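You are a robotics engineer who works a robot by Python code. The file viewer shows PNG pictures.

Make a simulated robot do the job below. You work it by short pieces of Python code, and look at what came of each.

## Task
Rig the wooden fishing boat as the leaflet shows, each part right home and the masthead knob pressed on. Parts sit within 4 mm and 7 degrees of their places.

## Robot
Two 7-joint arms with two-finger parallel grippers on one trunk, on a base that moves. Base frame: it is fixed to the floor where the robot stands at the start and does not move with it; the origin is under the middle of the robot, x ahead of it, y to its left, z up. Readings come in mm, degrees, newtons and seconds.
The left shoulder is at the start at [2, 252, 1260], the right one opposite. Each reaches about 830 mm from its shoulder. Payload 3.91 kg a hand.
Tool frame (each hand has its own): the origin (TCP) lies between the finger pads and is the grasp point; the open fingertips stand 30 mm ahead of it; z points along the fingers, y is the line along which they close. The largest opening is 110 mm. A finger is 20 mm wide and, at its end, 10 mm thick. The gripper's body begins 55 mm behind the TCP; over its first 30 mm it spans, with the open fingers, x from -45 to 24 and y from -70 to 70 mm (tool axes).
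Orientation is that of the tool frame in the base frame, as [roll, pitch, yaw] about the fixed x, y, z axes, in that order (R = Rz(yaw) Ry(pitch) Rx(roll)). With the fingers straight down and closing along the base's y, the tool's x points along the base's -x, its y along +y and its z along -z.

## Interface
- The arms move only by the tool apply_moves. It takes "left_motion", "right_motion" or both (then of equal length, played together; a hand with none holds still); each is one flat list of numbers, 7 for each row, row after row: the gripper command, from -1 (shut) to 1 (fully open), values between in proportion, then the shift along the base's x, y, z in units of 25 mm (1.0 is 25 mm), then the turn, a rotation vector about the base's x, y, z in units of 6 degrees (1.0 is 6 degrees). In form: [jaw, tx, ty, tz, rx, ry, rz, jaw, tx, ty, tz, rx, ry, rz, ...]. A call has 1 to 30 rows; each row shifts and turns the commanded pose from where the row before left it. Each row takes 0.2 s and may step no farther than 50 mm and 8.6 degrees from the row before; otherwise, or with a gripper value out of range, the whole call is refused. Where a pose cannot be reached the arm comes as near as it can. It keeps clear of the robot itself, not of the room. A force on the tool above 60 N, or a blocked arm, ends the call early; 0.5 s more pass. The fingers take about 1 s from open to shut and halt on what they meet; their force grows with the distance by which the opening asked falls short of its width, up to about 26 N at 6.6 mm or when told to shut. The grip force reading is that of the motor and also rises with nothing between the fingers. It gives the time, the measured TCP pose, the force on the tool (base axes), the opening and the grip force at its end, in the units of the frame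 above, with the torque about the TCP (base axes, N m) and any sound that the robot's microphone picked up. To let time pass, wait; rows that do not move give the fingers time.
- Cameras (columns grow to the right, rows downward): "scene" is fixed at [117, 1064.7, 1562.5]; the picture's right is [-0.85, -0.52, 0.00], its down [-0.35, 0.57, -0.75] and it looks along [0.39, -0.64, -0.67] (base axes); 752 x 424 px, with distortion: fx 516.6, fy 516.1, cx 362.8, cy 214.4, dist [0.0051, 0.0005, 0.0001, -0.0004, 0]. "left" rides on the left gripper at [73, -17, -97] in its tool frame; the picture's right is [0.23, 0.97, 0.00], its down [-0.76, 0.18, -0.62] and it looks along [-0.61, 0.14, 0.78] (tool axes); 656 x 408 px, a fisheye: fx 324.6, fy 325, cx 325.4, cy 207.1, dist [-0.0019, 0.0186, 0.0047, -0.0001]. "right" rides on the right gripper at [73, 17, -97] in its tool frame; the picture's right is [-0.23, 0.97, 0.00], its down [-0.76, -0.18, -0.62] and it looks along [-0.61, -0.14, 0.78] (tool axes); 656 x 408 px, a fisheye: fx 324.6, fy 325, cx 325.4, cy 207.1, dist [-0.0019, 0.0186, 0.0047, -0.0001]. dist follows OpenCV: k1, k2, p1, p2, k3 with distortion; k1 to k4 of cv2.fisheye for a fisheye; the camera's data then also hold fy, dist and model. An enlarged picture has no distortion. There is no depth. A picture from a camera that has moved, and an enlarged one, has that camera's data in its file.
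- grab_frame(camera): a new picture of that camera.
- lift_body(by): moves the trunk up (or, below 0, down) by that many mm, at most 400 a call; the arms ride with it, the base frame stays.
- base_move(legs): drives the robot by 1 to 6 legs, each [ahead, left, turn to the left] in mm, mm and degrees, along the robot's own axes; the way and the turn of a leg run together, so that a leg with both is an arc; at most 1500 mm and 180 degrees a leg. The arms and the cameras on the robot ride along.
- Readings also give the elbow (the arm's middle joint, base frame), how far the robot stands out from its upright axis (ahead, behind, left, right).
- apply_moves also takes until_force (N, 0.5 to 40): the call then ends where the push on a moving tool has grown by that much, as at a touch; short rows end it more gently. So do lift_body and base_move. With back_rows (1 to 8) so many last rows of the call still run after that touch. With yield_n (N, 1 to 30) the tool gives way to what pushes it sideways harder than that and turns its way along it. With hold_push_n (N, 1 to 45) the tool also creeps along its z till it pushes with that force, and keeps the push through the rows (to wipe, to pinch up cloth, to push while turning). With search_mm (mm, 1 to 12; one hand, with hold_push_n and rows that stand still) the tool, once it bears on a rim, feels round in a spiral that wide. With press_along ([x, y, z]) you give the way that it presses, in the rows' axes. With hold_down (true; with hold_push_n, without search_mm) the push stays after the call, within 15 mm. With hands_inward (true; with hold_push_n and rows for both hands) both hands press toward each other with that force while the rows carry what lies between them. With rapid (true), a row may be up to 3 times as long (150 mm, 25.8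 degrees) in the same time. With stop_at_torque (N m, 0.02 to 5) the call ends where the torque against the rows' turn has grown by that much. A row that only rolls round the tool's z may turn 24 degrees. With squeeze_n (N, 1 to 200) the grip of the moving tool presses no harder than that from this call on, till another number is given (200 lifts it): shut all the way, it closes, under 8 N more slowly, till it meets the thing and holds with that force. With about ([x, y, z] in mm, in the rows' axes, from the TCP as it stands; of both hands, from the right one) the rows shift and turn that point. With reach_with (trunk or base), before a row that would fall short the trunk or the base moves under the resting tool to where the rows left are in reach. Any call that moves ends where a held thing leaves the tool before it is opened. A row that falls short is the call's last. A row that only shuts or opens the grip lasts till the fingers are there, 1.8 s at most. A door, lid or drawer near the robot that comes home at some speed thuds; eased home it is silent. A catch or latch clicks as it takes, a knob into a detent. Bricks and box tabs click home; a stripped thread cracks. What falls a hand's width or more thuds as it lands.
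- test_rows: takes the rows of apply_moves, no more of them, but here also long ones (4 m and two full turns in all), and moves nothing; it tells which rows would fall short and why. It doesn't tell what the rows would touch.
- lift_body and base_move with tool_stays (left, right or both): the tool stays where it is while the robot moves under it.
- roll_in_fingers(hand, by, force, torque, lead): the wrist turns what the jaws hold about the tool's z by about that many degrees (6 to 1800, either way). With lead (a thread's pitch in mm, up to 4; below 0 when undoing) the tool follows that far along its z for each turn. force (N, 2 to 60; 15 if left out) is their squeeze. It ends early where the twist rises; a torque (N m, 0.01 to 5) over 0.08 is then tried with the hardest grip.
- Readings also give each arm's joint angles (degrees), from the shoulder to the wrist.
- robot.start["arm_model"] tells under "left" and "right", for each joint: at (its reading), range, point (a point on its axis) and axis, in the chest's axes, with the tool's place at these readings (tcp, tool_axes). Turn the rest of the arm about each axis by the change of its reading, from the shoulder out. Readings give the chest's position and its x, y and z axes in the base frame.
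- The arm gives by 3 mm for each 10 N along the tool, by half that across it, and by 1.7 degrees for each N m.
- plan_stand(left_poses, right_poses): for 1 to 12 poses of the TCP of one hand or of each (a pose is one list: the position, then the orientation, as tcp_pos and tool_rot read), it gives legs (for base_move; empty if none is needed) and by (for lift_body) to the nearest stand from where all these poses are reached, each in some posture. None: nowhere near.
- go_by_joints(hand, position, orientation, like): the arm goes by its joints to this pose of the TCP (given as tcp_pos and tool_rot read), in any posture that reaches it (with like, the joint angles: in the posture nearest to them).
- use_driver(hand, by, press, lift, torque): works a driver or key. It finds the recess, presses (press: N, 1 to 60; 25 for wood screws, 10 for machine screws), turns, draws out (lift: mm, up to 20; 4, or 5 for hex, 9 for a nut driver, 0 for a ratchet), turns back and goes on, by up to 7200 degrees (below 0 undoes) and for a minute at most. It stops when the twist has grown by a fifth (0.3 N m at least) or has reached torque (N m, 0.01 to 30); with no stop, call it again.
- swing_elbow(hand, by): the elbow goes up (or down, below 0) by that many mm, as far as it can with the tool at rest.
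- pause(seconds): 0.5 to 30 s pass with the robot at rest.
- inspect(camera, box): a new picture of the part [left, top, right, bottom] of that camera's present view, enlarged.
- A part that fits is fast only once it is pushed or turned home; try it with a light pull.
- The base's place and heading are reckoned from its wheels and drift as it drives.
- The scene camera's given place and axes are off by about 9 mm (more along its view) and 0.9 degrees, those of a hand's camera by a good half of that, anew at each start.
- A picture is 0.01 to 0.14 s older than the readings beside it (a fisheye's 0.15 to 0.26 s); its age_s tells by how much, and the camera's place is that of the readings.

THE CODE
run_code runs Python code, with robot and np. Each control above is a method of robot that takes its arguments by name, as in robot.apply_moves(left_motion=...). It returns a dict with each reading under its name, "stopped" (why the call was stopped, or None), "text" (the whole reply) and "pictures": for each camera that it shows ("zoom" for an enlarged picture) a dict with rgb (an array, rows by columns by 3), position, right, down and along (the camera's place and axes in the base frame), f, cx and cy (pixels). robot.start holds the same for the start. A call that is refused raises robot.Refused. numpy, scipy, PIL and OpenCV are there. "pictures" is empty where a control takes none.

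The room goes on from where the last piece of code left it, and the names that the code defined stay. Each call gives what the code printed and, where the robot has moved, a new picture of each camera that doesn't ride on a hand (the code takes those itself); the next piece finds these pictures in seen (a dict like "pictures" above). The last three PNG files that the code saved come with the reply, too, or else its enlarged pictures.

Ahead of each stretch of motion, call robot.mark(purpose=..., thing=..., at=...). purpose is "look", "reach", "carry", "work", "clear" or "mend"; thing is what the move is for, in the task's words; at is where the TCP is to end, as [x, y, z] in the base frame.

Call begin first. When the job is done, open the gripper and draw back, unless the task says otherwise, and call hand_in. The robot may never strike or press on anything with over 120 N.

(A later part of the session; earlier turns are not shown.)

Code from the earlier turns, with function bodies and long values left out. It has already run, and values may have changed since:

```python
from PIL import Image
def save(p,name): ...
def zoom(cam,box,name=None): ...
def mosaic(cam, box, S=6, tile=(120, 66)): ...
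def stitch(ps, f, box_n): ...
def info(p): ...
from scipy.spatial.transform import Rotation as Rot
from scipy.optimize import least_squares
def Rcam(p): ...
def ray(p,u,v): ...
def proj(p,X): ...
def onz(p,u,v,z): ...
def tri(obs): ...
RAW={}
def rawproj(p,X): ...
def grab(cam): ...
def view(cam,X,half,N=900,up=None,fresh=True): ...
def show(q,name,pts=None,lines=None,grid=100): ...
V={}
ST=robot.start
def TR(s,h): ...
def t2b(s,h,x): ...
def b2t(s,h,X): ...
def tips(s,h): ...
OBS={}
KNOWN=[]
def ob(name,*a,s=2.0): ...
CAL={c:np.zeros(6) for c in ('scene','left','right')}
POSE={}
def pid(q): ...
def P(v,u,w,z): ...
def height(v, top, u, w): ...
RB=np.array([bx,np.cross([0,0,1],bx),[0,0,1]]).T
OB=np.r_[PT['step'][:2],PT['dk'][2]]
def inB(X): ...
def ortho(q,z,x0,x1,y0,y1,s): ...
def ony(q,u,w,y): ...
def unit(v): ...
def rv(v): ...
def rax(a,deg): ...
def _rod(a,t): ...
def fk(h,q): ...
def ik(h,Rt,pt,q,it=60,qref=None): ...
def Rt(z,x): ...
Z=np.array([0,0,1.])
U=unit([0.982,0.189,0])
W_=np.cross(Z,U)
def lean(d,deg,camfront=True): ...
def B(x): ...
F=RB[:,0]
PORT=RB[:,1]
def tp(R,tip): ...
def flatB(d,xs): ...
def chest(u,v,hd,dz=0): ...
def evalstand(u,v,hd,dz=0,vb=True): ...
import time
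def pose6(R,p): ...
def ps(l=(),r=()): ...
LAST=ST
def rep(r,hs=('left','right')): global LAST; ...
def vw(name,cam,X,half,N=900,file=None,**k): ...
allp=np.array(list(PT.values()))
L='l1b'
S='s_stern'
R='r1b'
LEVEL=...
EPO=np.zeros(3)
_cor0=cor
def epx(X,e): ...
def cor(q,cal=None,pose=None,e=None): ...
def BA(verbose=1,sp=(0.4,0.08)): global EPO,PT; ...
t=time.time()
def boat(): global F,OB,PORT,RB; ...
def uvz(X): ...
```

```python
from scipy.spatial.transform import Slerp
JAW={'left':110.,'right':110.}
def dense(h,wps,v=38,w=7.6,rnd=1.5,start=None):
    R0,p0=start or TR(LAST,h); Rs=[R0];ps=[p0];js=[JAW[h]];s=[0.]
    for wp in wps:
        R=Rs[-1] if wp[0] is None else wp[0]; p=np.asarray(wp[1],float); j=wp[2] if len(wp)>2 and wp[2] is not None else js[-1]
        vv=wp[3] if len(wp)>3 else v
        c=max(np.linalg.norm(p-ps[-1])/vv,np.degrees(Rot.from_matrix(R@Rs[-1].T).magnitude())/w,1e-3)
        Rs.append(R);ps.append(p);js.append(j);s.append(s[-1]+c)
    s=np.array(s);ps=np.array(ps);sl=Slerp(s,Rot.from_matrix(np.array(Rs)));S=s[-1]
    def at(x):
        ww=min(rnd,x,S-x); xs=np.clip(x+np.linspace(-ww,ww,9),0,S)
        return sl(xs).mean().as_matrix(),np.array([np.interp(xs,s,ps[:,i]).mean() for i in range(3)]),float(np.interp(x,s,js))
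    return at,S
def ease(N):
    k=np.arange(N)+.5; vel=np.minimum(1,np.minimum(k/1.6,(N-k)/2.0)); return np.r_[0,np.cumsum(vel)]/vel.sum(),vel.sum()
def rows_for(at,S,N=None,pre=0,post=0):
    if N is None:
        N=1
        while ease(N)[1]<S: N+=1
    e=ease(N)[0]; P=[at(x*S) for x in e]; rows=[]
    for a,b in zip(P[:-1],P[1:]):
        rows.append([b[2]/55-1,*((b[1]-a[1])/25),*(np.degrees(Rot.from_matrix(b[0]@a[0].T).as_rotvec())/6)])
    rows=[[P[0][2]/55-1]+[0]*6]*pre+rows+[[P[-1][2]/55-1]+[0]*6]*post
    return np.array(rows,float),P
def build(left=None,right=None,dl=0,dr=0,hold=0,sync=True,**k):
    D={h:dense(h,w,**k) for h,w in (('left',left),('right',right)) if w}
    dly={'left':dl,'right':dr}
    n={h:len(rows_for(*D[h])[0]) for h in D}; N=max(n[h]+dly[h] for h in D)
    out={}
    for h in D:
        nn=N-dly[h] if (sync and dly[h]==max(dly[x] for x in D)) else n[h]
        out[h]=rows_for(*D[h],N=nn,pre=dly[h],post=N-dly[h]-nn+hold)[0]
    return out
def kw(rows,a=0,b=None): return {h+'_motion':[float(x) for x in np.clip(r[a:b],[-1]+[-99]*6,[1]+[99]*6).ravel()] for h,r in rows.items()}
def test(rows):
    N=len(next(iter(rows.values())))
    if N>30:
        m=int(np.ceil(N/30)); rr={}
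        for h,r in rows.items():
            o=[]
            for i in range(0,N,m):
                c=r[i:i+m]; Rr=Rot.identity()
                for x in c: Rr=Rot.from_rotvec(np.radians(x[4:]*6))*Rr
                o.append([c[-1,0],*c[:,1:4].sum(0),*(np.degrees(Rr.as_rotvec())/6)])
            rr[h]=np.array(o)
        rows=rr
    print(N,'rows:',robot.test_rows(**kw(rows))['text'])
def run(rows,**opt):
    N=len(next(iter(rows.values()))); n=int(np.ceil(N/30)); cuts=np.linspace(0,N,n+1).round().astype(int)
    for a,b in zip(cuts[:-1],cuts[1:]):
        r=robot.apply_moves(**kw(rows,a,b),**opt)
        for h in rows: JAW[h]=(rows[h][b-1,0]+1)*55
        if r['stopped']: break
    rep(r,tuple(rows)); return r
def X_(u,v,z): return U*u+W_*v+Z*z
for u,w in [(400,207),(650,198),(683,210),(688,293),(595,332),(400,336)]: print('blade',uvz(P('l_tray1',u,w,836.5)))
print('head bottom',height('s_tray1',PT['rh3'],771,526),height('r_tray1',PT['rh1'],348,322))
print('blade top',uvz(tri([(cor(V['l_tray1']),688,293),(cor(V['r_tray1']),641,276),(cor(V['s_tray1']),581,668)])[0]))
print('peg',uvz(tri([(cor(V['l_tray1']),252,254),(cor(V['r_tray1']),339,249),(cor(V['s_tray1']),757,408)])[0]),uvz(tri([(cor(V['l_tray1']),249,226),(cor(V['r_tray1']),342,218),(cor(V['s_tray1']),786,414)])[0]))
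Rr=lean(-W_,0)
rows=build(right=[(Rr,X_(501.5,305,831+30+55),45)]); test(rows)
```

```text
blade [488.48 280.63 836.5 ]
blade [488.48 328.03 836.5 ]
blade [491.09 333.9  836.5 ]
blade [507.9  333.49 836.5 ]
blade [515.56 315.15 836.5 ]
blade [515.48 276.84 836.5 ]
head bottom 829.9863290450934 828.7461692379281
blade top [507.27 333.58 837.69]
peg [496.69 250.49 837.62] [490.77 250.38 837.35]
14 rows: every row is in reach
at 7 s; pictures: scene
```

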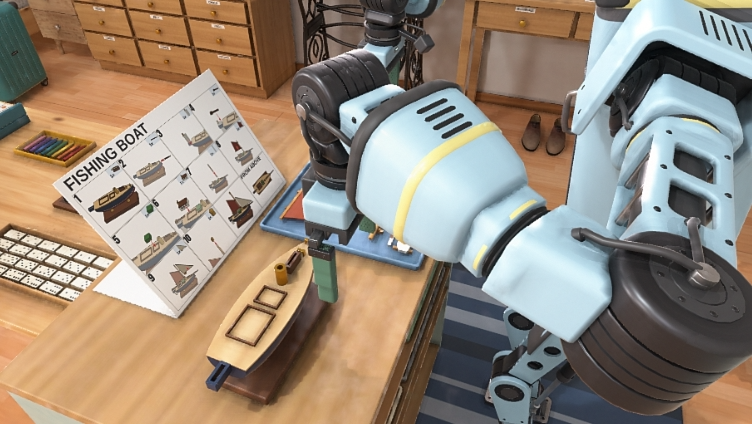

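```python
robot.mark(purpose='reach',thing='rudder',at=[float(x) for x in X_(502,305,861.3)])
rows=build(right=[(Rr,X_(502,305,831.3+30+35),35)])
r=run(rows)
vw('r2','right',X_(510,285,835),65,1200,'a.png',pts=np.array(list(PT.values())),lines=tips(LAST,'right'))
```

```text
t 10.0 stopped None
  right [435.3 394.7 897.4] [179.8   0.1 -79.1] F [ 0.   0.4 -0.4] w 35.1 g 0.1 q [  78.  -10. -100.   76.   74.  -79.   -1.]
   ["right joints allow a turn about the tool's z of: [180.0, -170.0]", 'stops so far: 1']
at 10 s; pictures: scene, a.png
```

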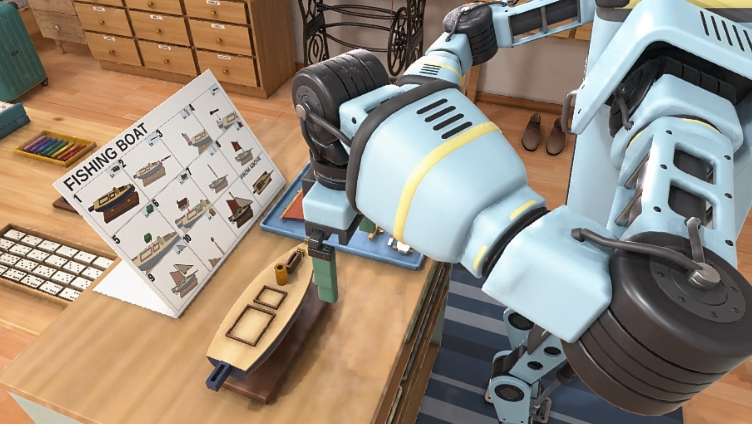

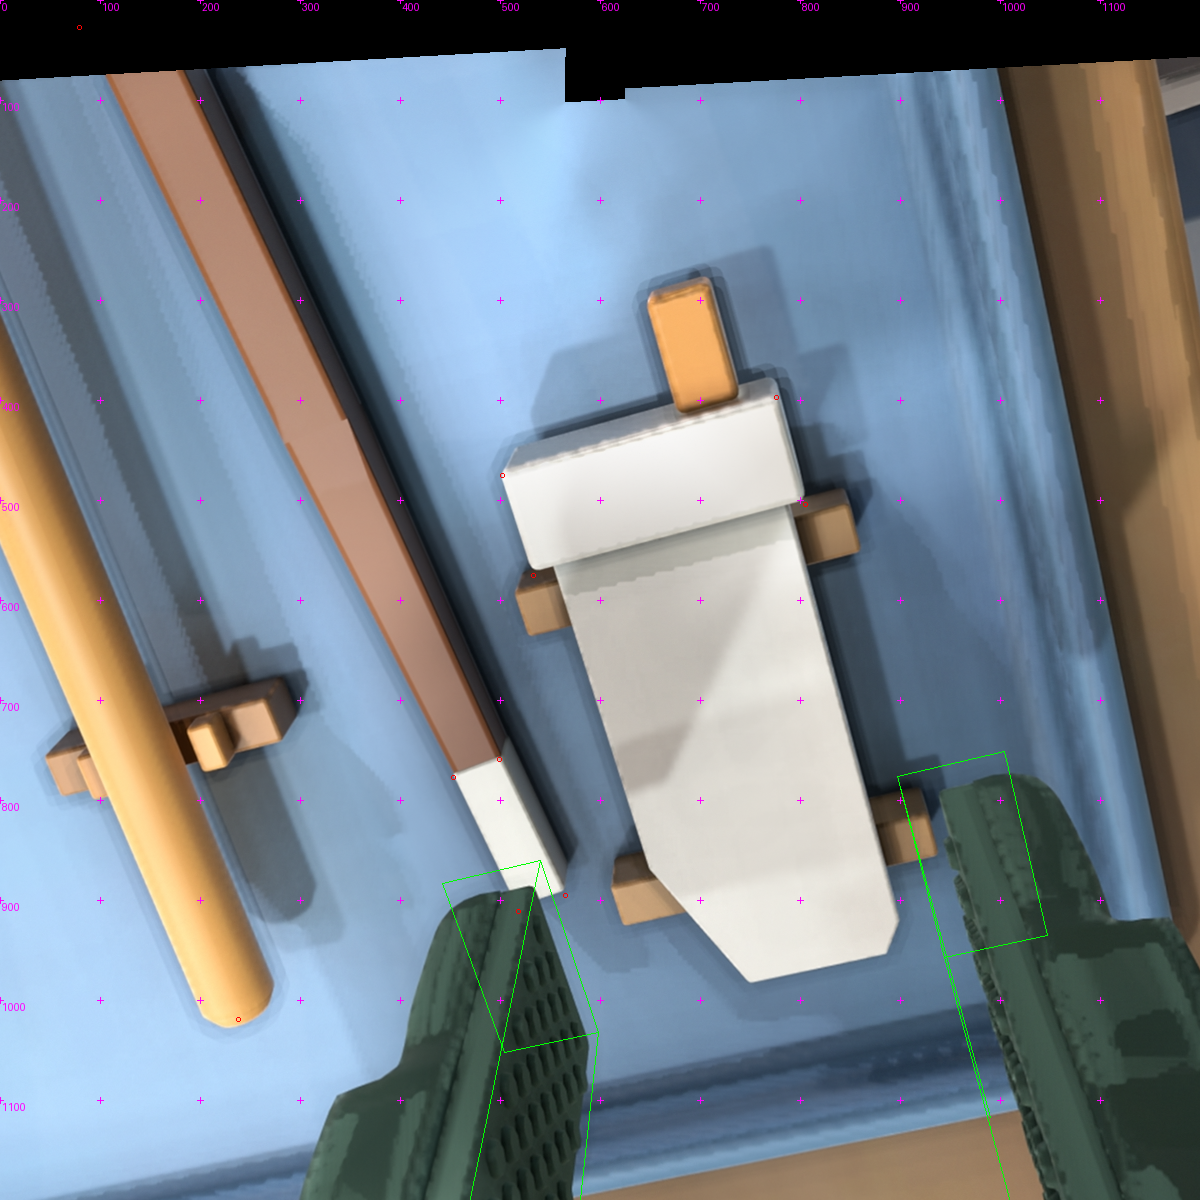

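```python
vw('r2','right',X_(510,285,835),65,1200,'a.png',pts=np.array(list(PT.values())),lines=tips(LAST,'right'))
print(info(RAW['right']))
```

```text
{'position': [431.8, 321.3, 993.6], 'right': [-0.9992, 0.0388, 0.0041], 'down': [0.0329, 0.781, 0.6236], 'along': [0.021, 0.6232, -0.7817], 'f': 324.6, 'cx': 325.4, 'cy': 207.1, 'fy': 325.0, 'dist': [-0.0019, 0.0186, 0.0047, -0.0001], 'model': 'fisheye', 'age_s': 0.179}
at 10 s; pictures: a.png
```

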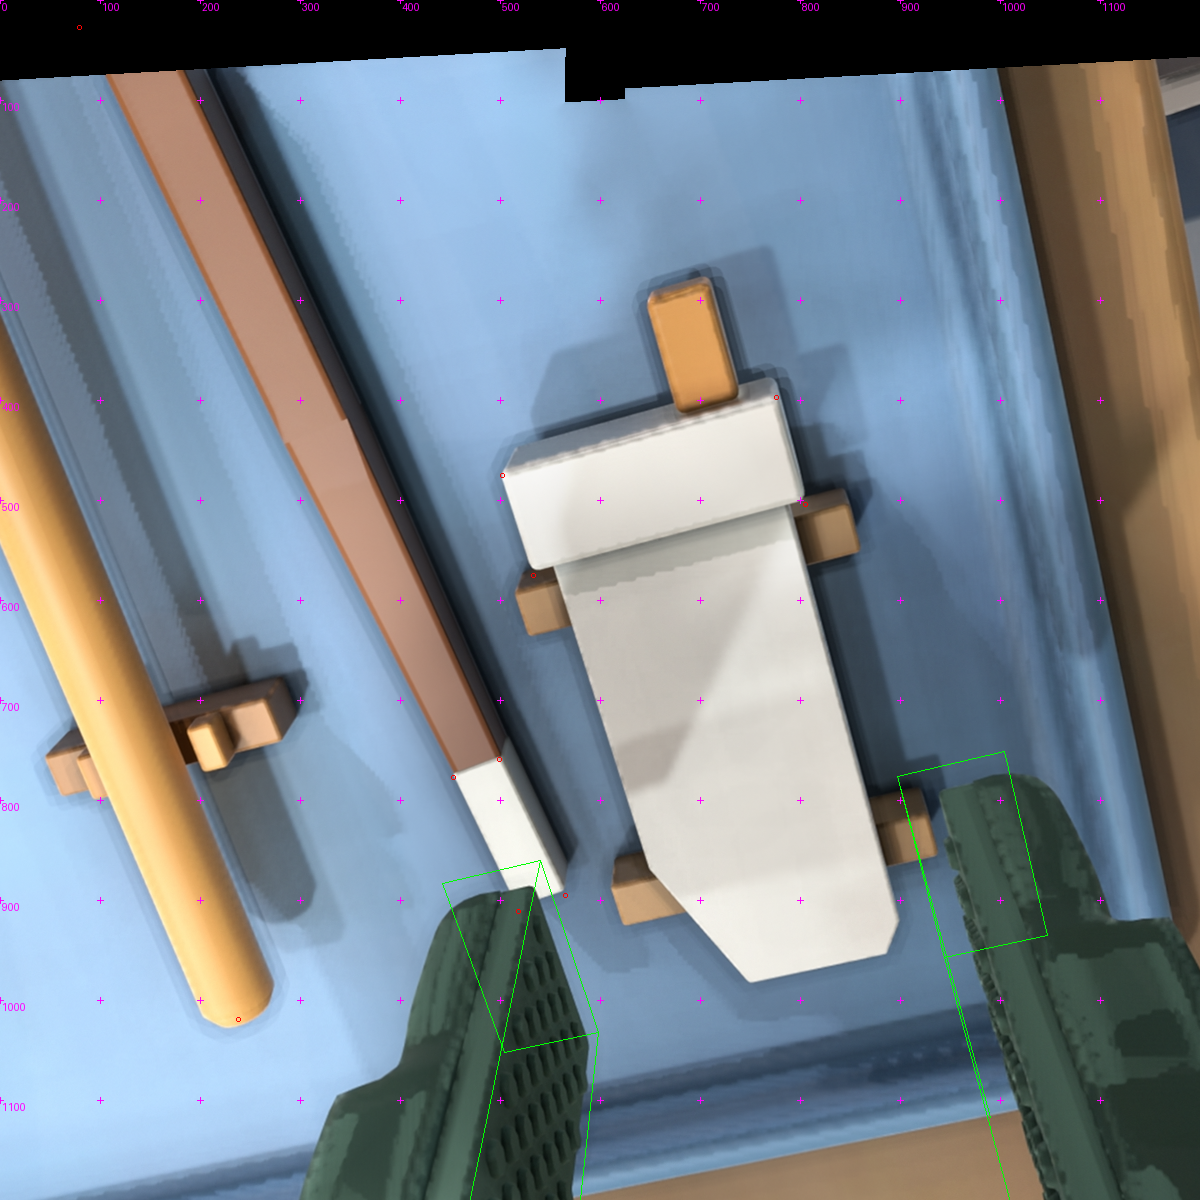

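```python
q=vw('r2f','right',t2b(LAST,'right',[0,0,22]),34,1100,'a.png',lines=tips(LAST,'right'))
def ontool(vn,u,w,z,axis=2):
    q=V[vn]; h=q['cam']; st=q.get('st',ST); o,d=ray(_cor0(q,None,{}),u,w); R,p=TR(st,h); o=(o-p)@R; d=d@R
    return o+d*(z-o[axis])/d[axis]
for z in (24,27,30,33):
    print(z,[ontool('r2',u,w,z)[:2] for u,w in [(533,886),(589,1045),(940,790)]],[ontool('r_f',u,w,z)[:2] for u,w in [(1046,593),(1040,476),(332,739),(284,640)]])
    print('  L',[ontool('l_f',u,w,z)[:2] for u,w in [(1001,739),(1055,635),(243,592),(246,462)]])
vw('l2f','left',t2b(LAST,'left',[0,-55,22]),22,800,'b.png',lines=tips(LAST,'left'))
vw('l2g','left',t2b(LAST,'left',[0,55,22]),22,800,'c.png',lines=tips(LAST,'left'))
```

```text
24 [array([ 10.59, -17.45]), array([ -7.27, -17.33]), array([10.71, 20.84])] [array([-5.15, 53.32]), array([12.75, 53.24]), array([ -5.45, -52.17]), array([ 12.52, -52.01])]
  L [array([-5.71, 51.76]), array([12.17, 51.66]), array([ -5.51, -53.12]), array([ 12.9 , -53.15])]
27 [array([  9.07, -18.25]), array([ -9.22, -18.13]), array([ 9.19, 20.93])] [array([-7.1 , 54.19]), array([11.22, 54.1 ]), array([ -7.4 , -53.76]), array([ 10.99, -53.59])]
  L [array([-7.71, 53.54]), array([10.62, 53.42]), array([ -7.51, -54.03]), array([ 11.37, -54.06])]
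30 [array([  7.54, -19.06]), array([-11.16, -18.93]), array([ 7.66, 21.03])] [array([-9.04, 55.06]), array([ 9.69, 54.97]), array([ -9.35, -55.34]), array([  9.45, -55.17])]
  L [array([-9.71, 55.31]), array([ 9.07, 55.19]), array([ -9.51, -54.93]), array([  9.84, -54.97])]
33 [array([  6.01, -19.86]), array([-13.11, -19.73]), array([ 6.14, 21.12])] [array([-10.99,  55.93]), array([ 8.16, 55.84]), array([-11.3 , -56.92]), array([  7.92, -56.75])]
  L [array([-11.72,  57.08]), array([ 7.53, 56.96]), array([-11.51, -55.84]), array([  8.31, -55.87])]
at 10 s; pictures: a.png, b.png, c.png
```

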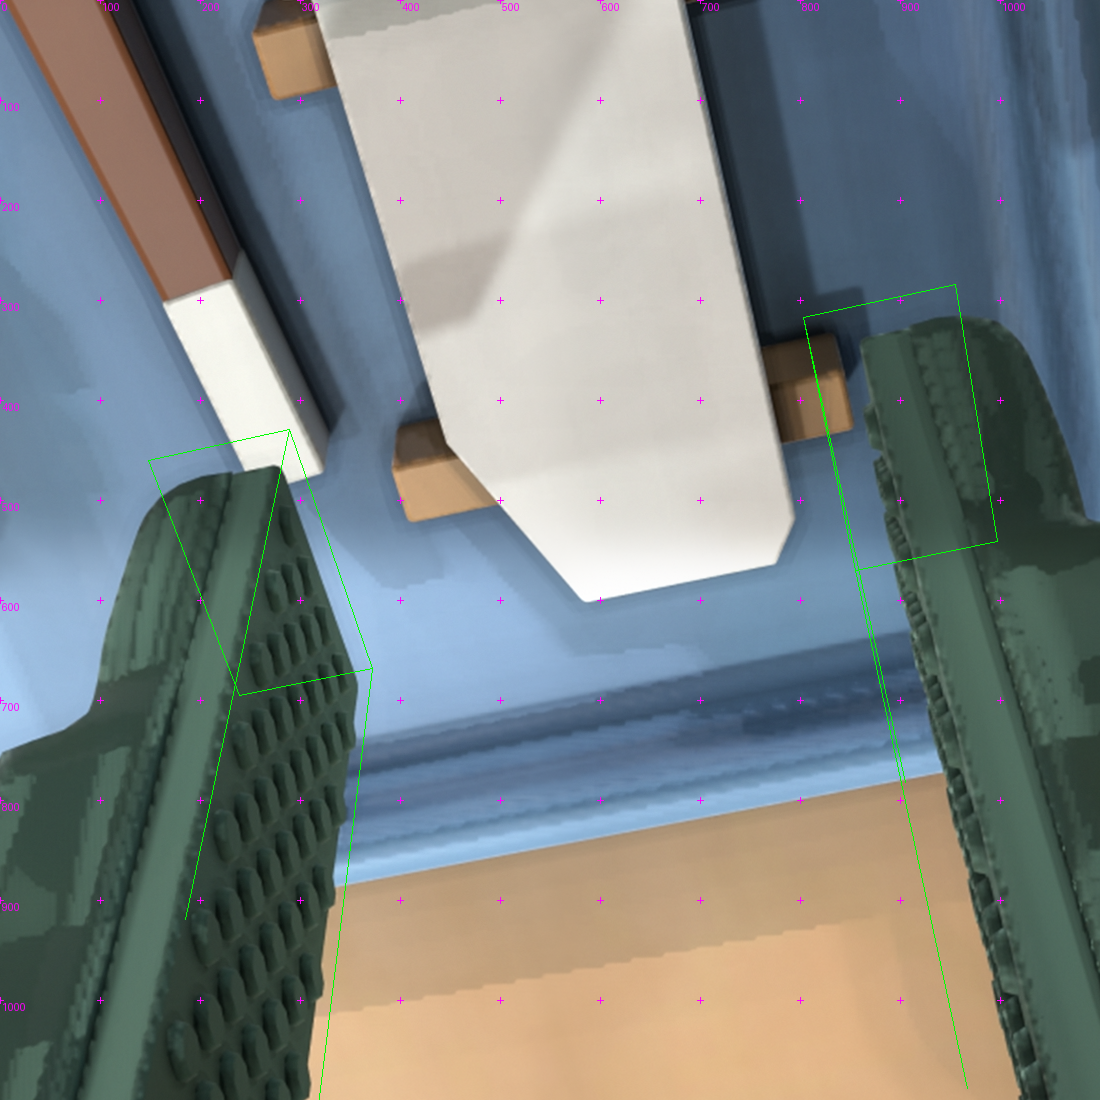

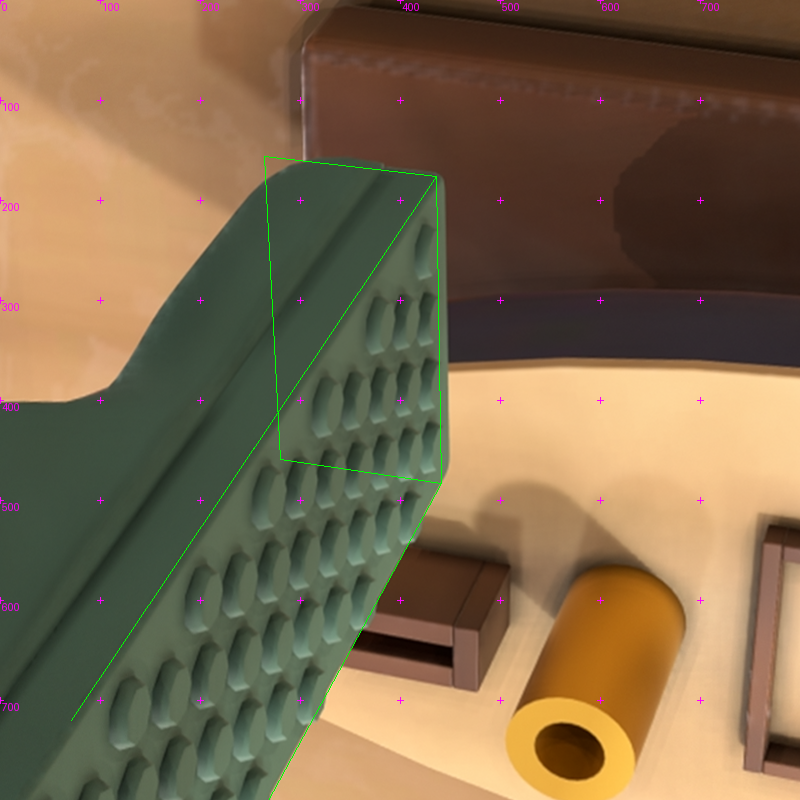

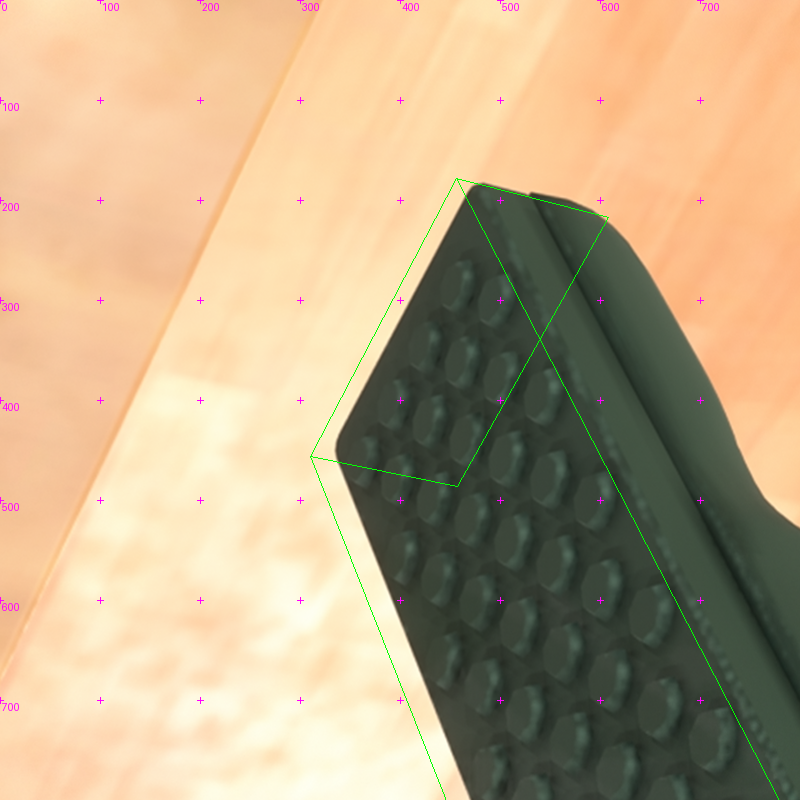

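```python
q=vw('r2g','right',t2b(LAST,'right',[0,0,20]),85,1300,'a.png',lines=tips(LAST,'right'))
a=V['r_f']['rgb'].astype(float); b=q['rgb'].astype(float)
Image.fromarray(((a+b)/2*1.5).clip(0,255).astype('uint8')).save('b.png')
save(RAW['right'],'c.png')
```

```text
at 10 s; pictures: a.png, b.png, c.png
```

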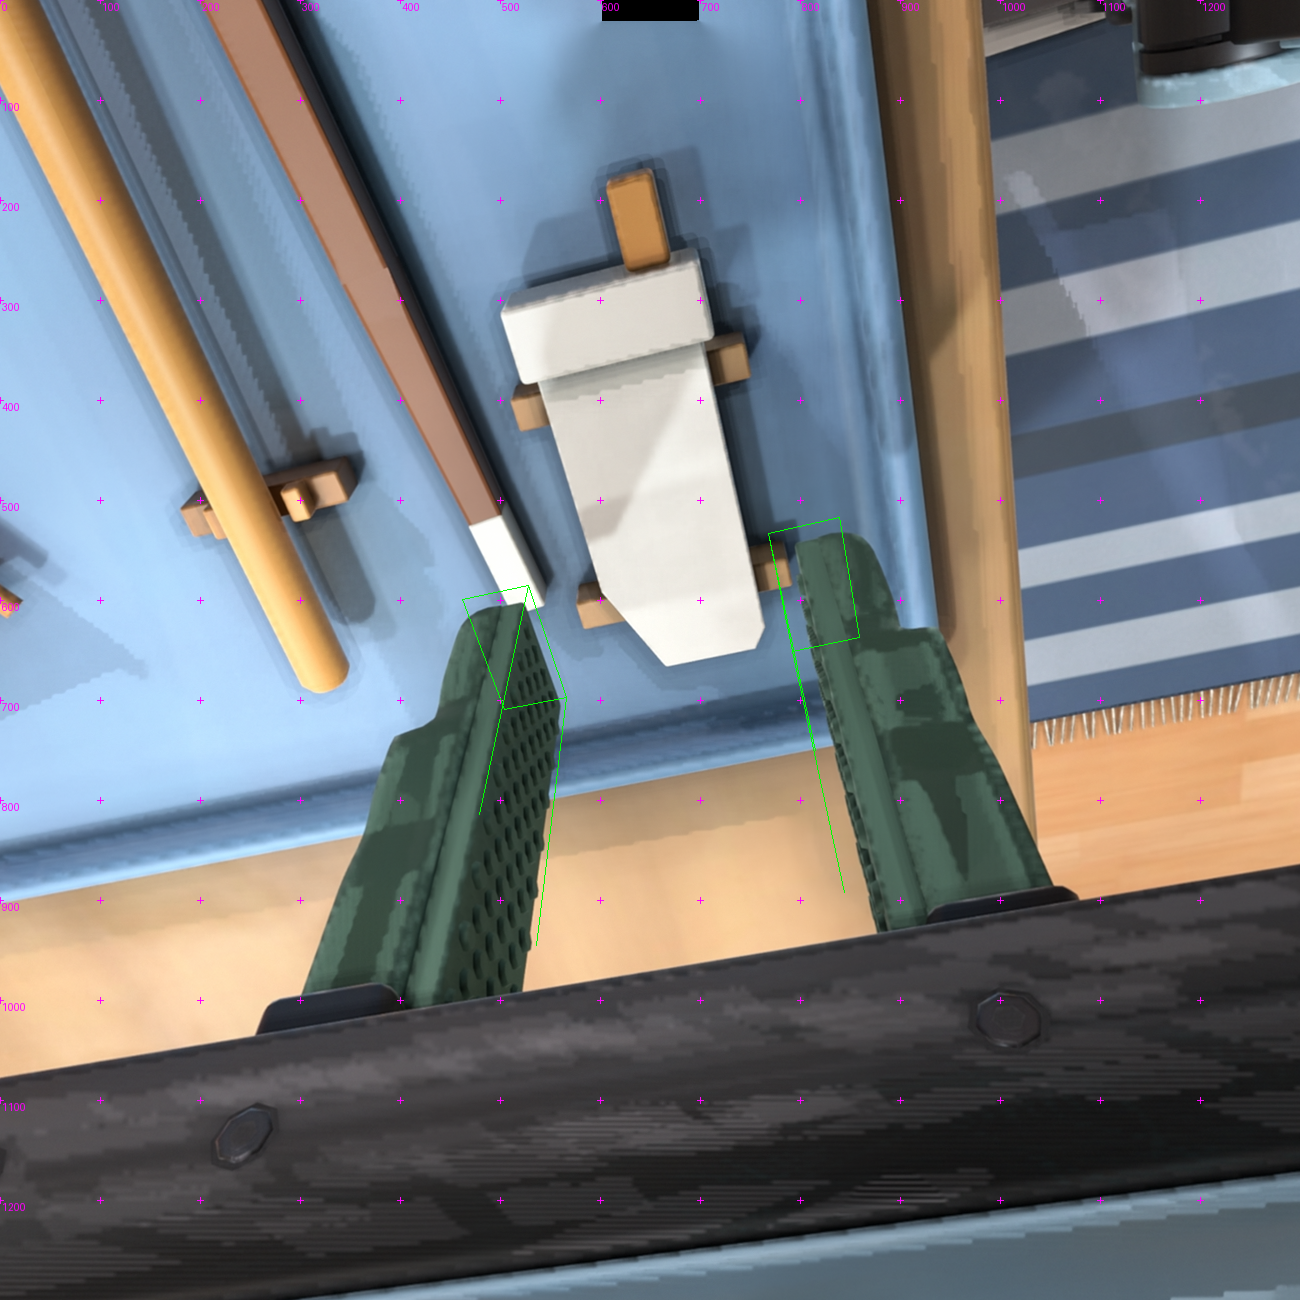

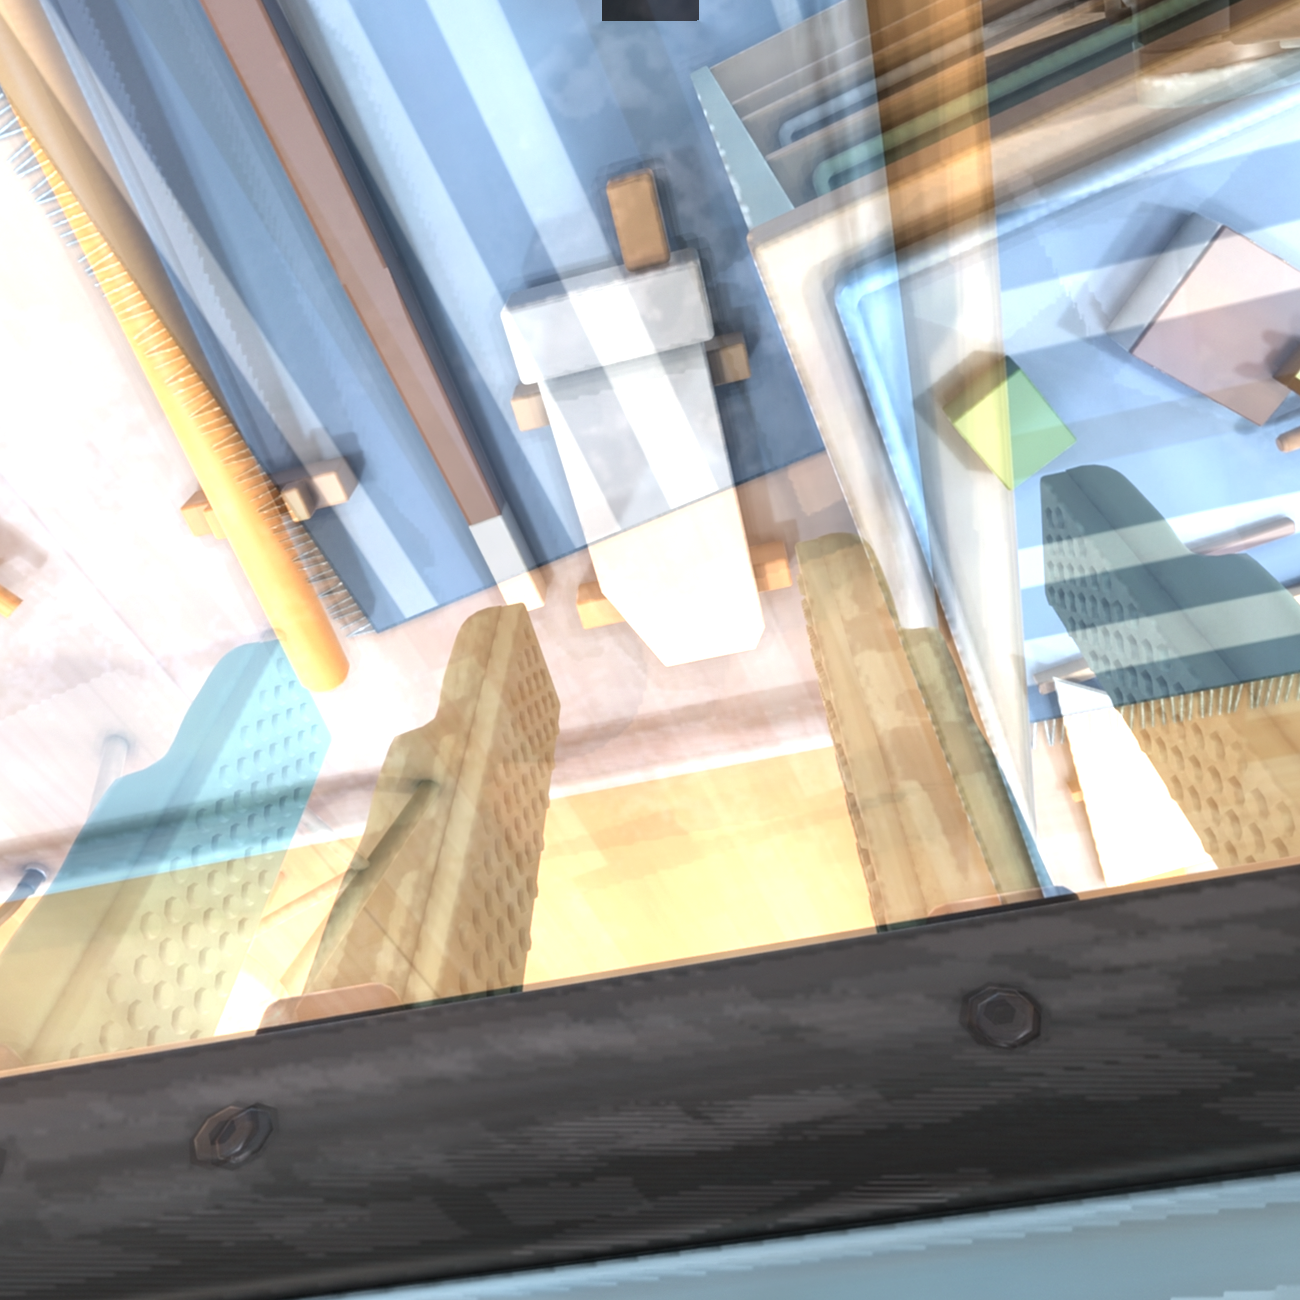

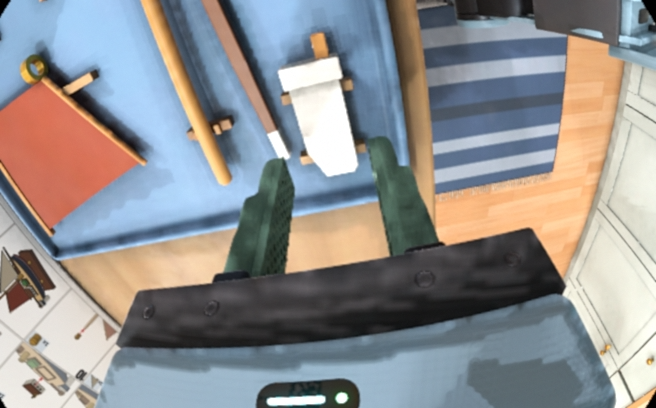

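```python
r=robot.pause(seconds=0.5); rep(r)
q=vw('r2f','right',t2b(LAST,'right',[0,0,22]),34,1100,'a.png',lines=tips(LAST,'right')); print(info(RAW['right']))
```

```text
t 10.5 stopped None
  left [ 352.1  713.8 1143.3] [ 180.     0.1 -169.7] F [ 0.1 -0.7  0.4] w 110.1 g 0.1 q [  24.   91.   -4.  118.   97. -101.   28.]
  right [435.4 394.8 897.4] [179.8   0.1 -79.1] F [0.  0.6 0. ] w 35.1 g 0.1 q [  78.  -10. -100.   76.   74.  -79.   -1.]
   ['stops so far: 1']
{'position': [431.8, 321.3, 993.6], 'right': [-0.9992, 0.0395, 0.0045], 'down': [0.0338, 0.7808, 0.6238], 'along': [0.0212, 0.6235, -0.7815], 'f': 324.6, 'cx': 325.4, 'cy': 207.1, 'fy': 325.0, 'dist': [-0.0019, 0.0186, 0.0047, -0.0001], 'model': 'fisheye', 'age_s': 0.19}
at 11 s; pictures: scene, a.png
```

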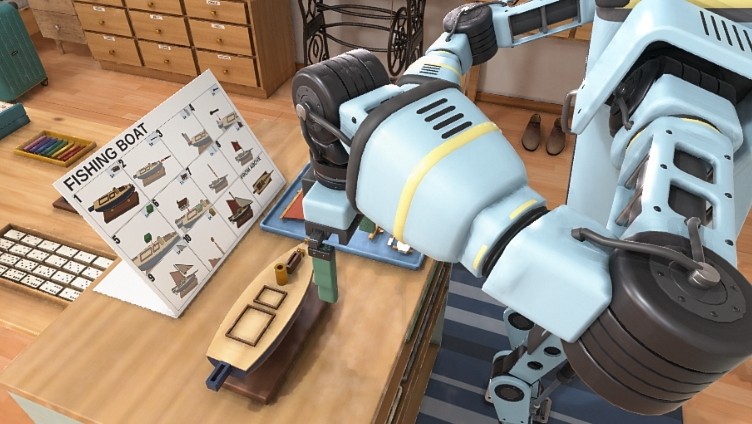

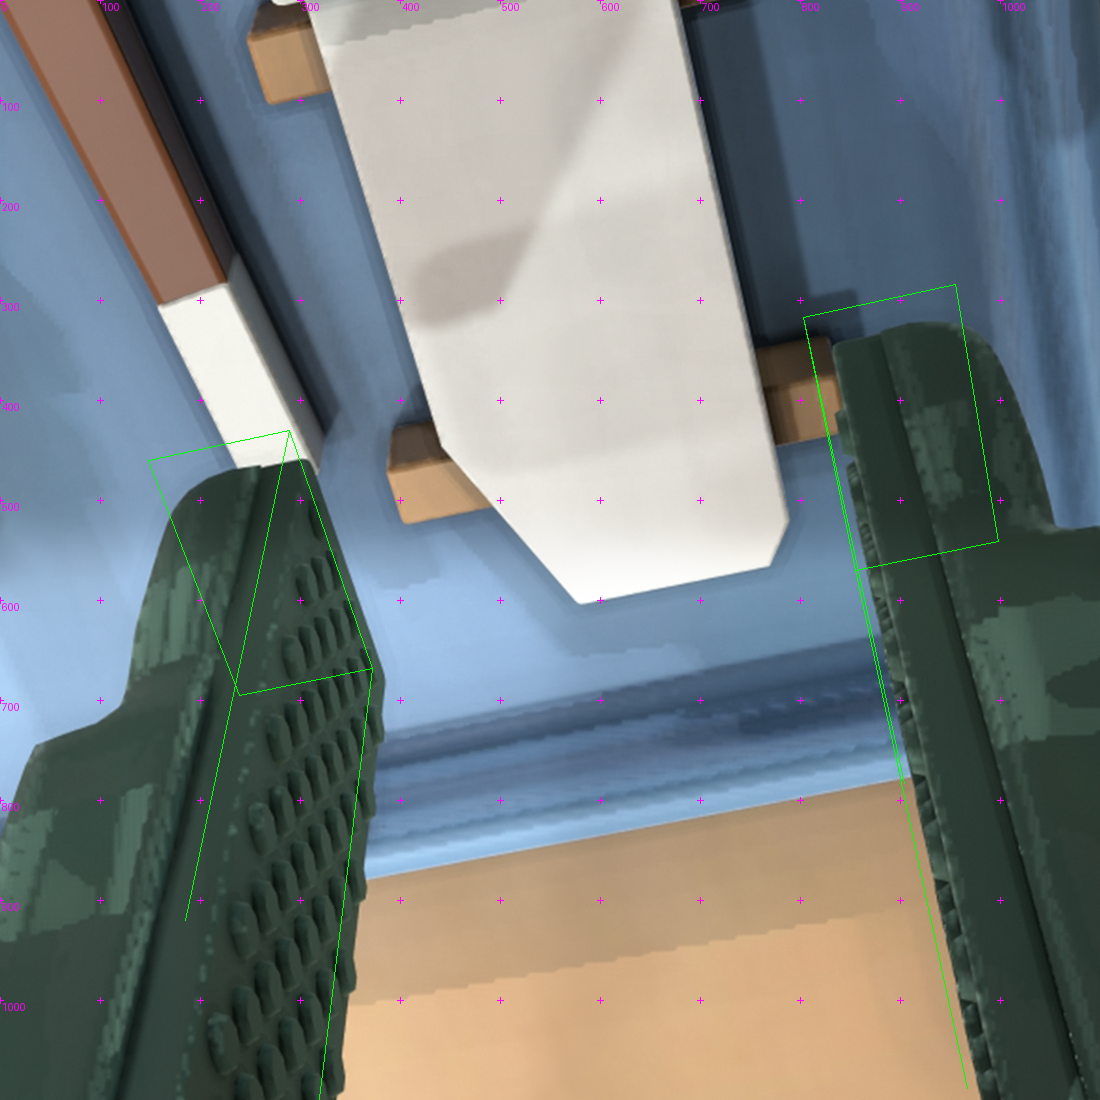

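```python
for vn in ['r_f','r1','r2','r2f','l_f','l1','l2f']:
    q=V[vn]; st=q.get('st',ST); h=q['cam']; R,p=TR(st,h)
    print(vn,b2t(st,h,q['position']),np.degrees(Rot.from_matrix(R.T@Rcam(q['raw'])).as_rotvec()),st[h+'_tcp_pos'],st[h+'_tool_rot'])
for z in (27,30,33): print(z,[ontool('r2f',u,w,z)[:2] for u,w in [(308,459),(385,680),(833,346)]])
print(LAST['text'])
Rc=np.array(LAST['chest axes']).T
for h in ('left','right'):
    R,p,_,_=fk(h,LAST[h+'_joint angles']); print(Rc@p+LAST['chest position'],LAST[h+'_tcp_pos'])
```

```text
r_f [ 74.17  16.8  -97.67] [-27.4  -34.58  98.81] [432.1, 3.6, 1083.4] [180.0, -0.1, -180.0]
r1 [ 72.87  19.11 -97.5 ] [-27.52 -34.53  98.69] [556.7, 278.5, 1085.2] [180.0, 0.0, -169.8]
r2 [ 71.25  17.65 -96.26] [-27.41 -34.5   98.75] [435.3, 394.7, 897.4] [179.8, 0.1, -79.1]
r2f [ 71.33  17.77 -96.26] [-27.43 -34.52  98.8 ] [435.4, 394.8, 897.4] [179.8, 0.1, -79.1]
l_f [ 73.94 -17.03 -94.87] [-32.54 -25.8   73.64] [309.1, 466.9, 1144.1] [180.0, -0.1, 179.9]
l1 [ 74.49 -16.52 -95.03] [-32.46 -25.72  73.79] [352.2, 713.8, 1143.3] [180.0, 0.1, -169.7]
l2f [ 74.49 -16.52 -95.03] [-32.45 -25.71  73.79] [352.2, 713.8, 1143.2] [180.0, 0.1, -169.7]
27 [array([  9.1 , -16.25]), array([ -9.22, -16.18]), array([ 9.04, 19.02])]
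30 [array([  7.57, -17.01]), array([-11.17, -16.94]), array([ 7.51, 19.06])]
33 [array([  6.04, -17.77]), array([-13.12, -17.7 ]), array([ 5.98, 19.11])]
time: 10.5
left_tcp_pos: [352.1, 713.8, 1143.3]
left_tool_rot: [180.0, 0.1, -169.7]
left_ft_force: [0.1, -0.7, 0.4]
left_mean force: [0.04, 0.19, 0.24]
left_ft_torque: [0.02, 0.0, 0.03]
left_gripper_width: 110.1
left_grasp_force: 0.1
left_joint angles: [24.2, 90.9, -4.5, 118.0, 96.8, -100.8, 28.5]
left_elbow: [58.1, 781.6, 1271.3]
right_tcp_pos: [435.4, 394.8, 897.4]
right_tool_rot: [179.8, 0.1, -79.1]
right_ft_force: [0.0, 0.6, 0.0]
right_mean force: [0.12, -0.1, 0.15]
right_ft_torque: [0.0, -0.03, 0.01]
right_gripper_width: 35.1
right_grasp_force: 0.1
right_joint angles: [78.0, -10.5, -100.2, 76.3, 73.5, -79.4, -0.6]
right_elbow: [461.8, 92.0, 1152.0]
trunk travel left (down, up): [-514.0, 0.0]
robot x, y, heading: [134.6, 193.4, 10.3]
stands out: [393.0, 280.0, 650.0, 316.0]
chest position: [114.3, 195.7, 1261.9]
chest axes: [[0.9767, 0.1781, -0.1198], [-0.1794, 0.9838, 0.0], [0.1179, 0.0215, 0.9928]]
stops so far: 1
[ 351.81  714.19 1142.66] [352.1, 713.8, 1143.3]
[434.24 394.96 895.98] [435.4, 394.8, 897.4]
at 11 s; pictures: none, as the robot has not moved
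```

```python
MNT={'right':(rv(np.radians([-27.43,-34.53,98.76])),np.array([73,17,-97.])),'left':(rv(np.radians([-32.48,-25.74,73.74])),np.array([73,-17,-97.]))}
def toolq(q,h=None,corr=True):
    raw=q.get('raw',q); h=h or q['cam']; R=Rcam(raw)@MNT[h][0].T; o=np.array(raw['position'],float); p=o-R@MNT[h][1]
    e=POSE.get((h,)+tuple(np.round(o,1))) if corr else None
    if e is not None:
        dR=rv(np.radians(e[3:])); R=dR@R; p=o+e[:3]+dR@(p-o)
    return R,p
def tool(h,fresh=True): return toolq(grab(h) if fresh else RAW[h],h)
def tb(T,x): return np.asarray(x,float)@T[0].T+T[1]
def bt(T,X): return (np.asarray(X,float)-T[1])@T[0]
def tipl(T,w):
    w=w/2; return [tb(T,[[-10,sg*w,-20],[-10,sg*w,30],[10,sg*w,30],[10,sg*w,-20],[10,sg*w,30],[10,sg*(w+10),30],[-10,sg*(w+10),30],[-10,sg*w,30]]) for sg in (1,-1)]
def ontool(vn,u,w,z,axis=2):
    q=V[vn]; T=toolq(q); o,d=ray(_cor0(q),u,w); o=bt(T,o); d=d@T[0]; return o+d*(z-o[axis])/d[axis]
# fingertip picks, tied to the tool frame of the camera that sees them
TK=[('l_f',1001,739,-1,55),('l_f',1055,635,1,55),('l_f',243,592,-1,-55),('l_f',246,462,1,-55),('r_f',1046,593,-1,55),('r_f',1040,476,1,55),('r_f',332,739,-1,-55),('r_f',284,640,1,-55),('r2f',308,459,1,-17.55),('r2f',385,680,-1,-17.55),('r2f',833,346,1,17.55)]
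KNOWN=[('s_f',508,876,tb(toolq(V['l_f'],corr=False),[-9.4,-55.4,29.8]),0.8),('s_f',613,911,tb(toolq(V['l_f'],corr=False),[9.4,-55.4,29.8]),0.8),('s1f',553,264,tb(toolq(V['l1'],corr=False),[-9.4,-55.4,29.8]),0.8),('s1f',677,294,tb(toolq(V['l1'],corr=False),[9.4,-55.4,29.8]),0.8)]
def BA(verbose=1,sp=(0.5,0.08)):
    global PT,EPO
    names=[n for n in OBS if len(OBS[n])>1]; cams=list(CAL)
    vs=sorted({o[0] for n in names for o in OBS[n]}|{k[0] for k in KNOWN})
    pids=sorted({pid(V[v]) for v in vs if pid(V[v])})
    X0=[tri([(cor(V[v]),u,w) for v,u,w,s in OBS[n]])[0] for n in names]
    x0=np.r_[np.concatenate([CAL[c] for c in cams]),EPO,np.concatenate([POSE.get(p,np.zeros(6)) for p in pids]),np.ravel(X0)]
    idx={n:i for i,n in enumerate(names)}; k0=21+6*len(pids)
    byv={v:[(idx[n],u,w,s) for n in names for vv,u,w,s in OBS[n] if vv==v] for v in vs}
    byv={v:np.array(a) for v,a in byv.items() if a}
    lv=[[idx[n] for n in g if n in idx] for g in LEVEL]; lv=[g for g in lv if len(g)>1]
    tk=[(v,u,w,tb(toolq(V[v],corr=False),[sx*9.4,y+0.4*np.sign(y),29.8])) for v,u,w,sx,y in TK]
    def un(x): return {c:x[6*i:6*i+6] for i,c in enumerate(cams)},x[18:21],{p:x[21+6*i:27+6*i] for i,p in enumerate(pids)},x[k0:].reshape(-1,3)
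    cache={}
    def res(x):
        cal,e,pose,X=un(x); key=x[:k0].tobytes()
        if cache.get('k')!=key:
            cache['k']=key; cache['q']={v:cor(V[v],cal,pose,e) for v in vs}; cache['R']={v:Rcam(cache['q'][v]) for v in vs}
            qq={v:_cor0(V[v],cal,{}) for v in {k[0] for k in tk}}
            cache['tk']=np.concatenate([(proj(qq[v],P)-[u,w])*np.linalg.norm(P-qq[v]['position'])/qq[v]['f']/0.3 for v,u,w,P in tk])
        q=cache['q']; r=[cache['tk']]
        def pj(v,P):
            c=(P-q[v]['position'])@cache['R'][v]; return c[...,:2]/c[...,2:]*q[v]['f']+[q[v]['cx'],q[v]['cy']]
        for v,a in byv.items(): r.append(((pj(v,X[a[:,0].astype(int)])-a[:,1:3])/a[:,3:4]).ravel())
        for v,u,w,P,s in KNOWN:
            if V[v]['ep']==0: P=epx(P,e)
            r.append((pj(v,P)-[u,w])*np.linalg.norm(P-q[v]['position'])/q[v]['f']/s)
        for g in lv:
            z=X[g,2]; r.append((z-z.mean())/0.15)
        for c in cams: r.append(cal[c]/(np.array([6,6,10,.6,.6,.6]) if c=='scene' else np.array([3,3,5,.35,.35,.35])))
        r.append(e/[4,4,.5])
        for p in pids: r.append(pose[p]/np.repeat(sp,3))
        return np.concatenate(r)
    s=least_squares(res,x0,loss='soft_l1',f_scale=2.0,max_nfev=7,x_scale='jac')
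    cal,EPO,pose,X=un(s.x); CAL.update(cal); POSE.update(pose); PT=dict(zip(names,X))
    if verbose:
        C=np.linalg.inv(s.jac.T@s.jac); sd=np.sqrt(np.diag(C))
        for i,c in enumerate(cams): print(c,np.round(CAL[c],2),'sd',np.round(sd[6*i:6*i+6],2))
        print('EPO',EPO,'rms',np.sqrt(np.mean(s.fun**2)),'tips',np.abs(cache['tk']).max()*.3)
        for p in pids: print(p[0],np.array(p[1:]),POSE[p])
        for n in names:
            e=[np.round(proj(cor(V[v]),PT[n])-[u,w],0).tolist() for v,u,w,_ in OBS[n]]
            if verbose>1 or np.abs(e).max()>5: print(n,np.round(PT[n],1),e)
_dense=dense
def dense(h,wps,**k): return _dense(h,wps,start=tool(h),**k)
vw('r2','right',X_(510,285,835),65,1200,'a.png'); vw('r2m','right',X_(660,270,835),85,1000,'b.png')
```

```text
at 11 s; pictures: a.png, b.png
```

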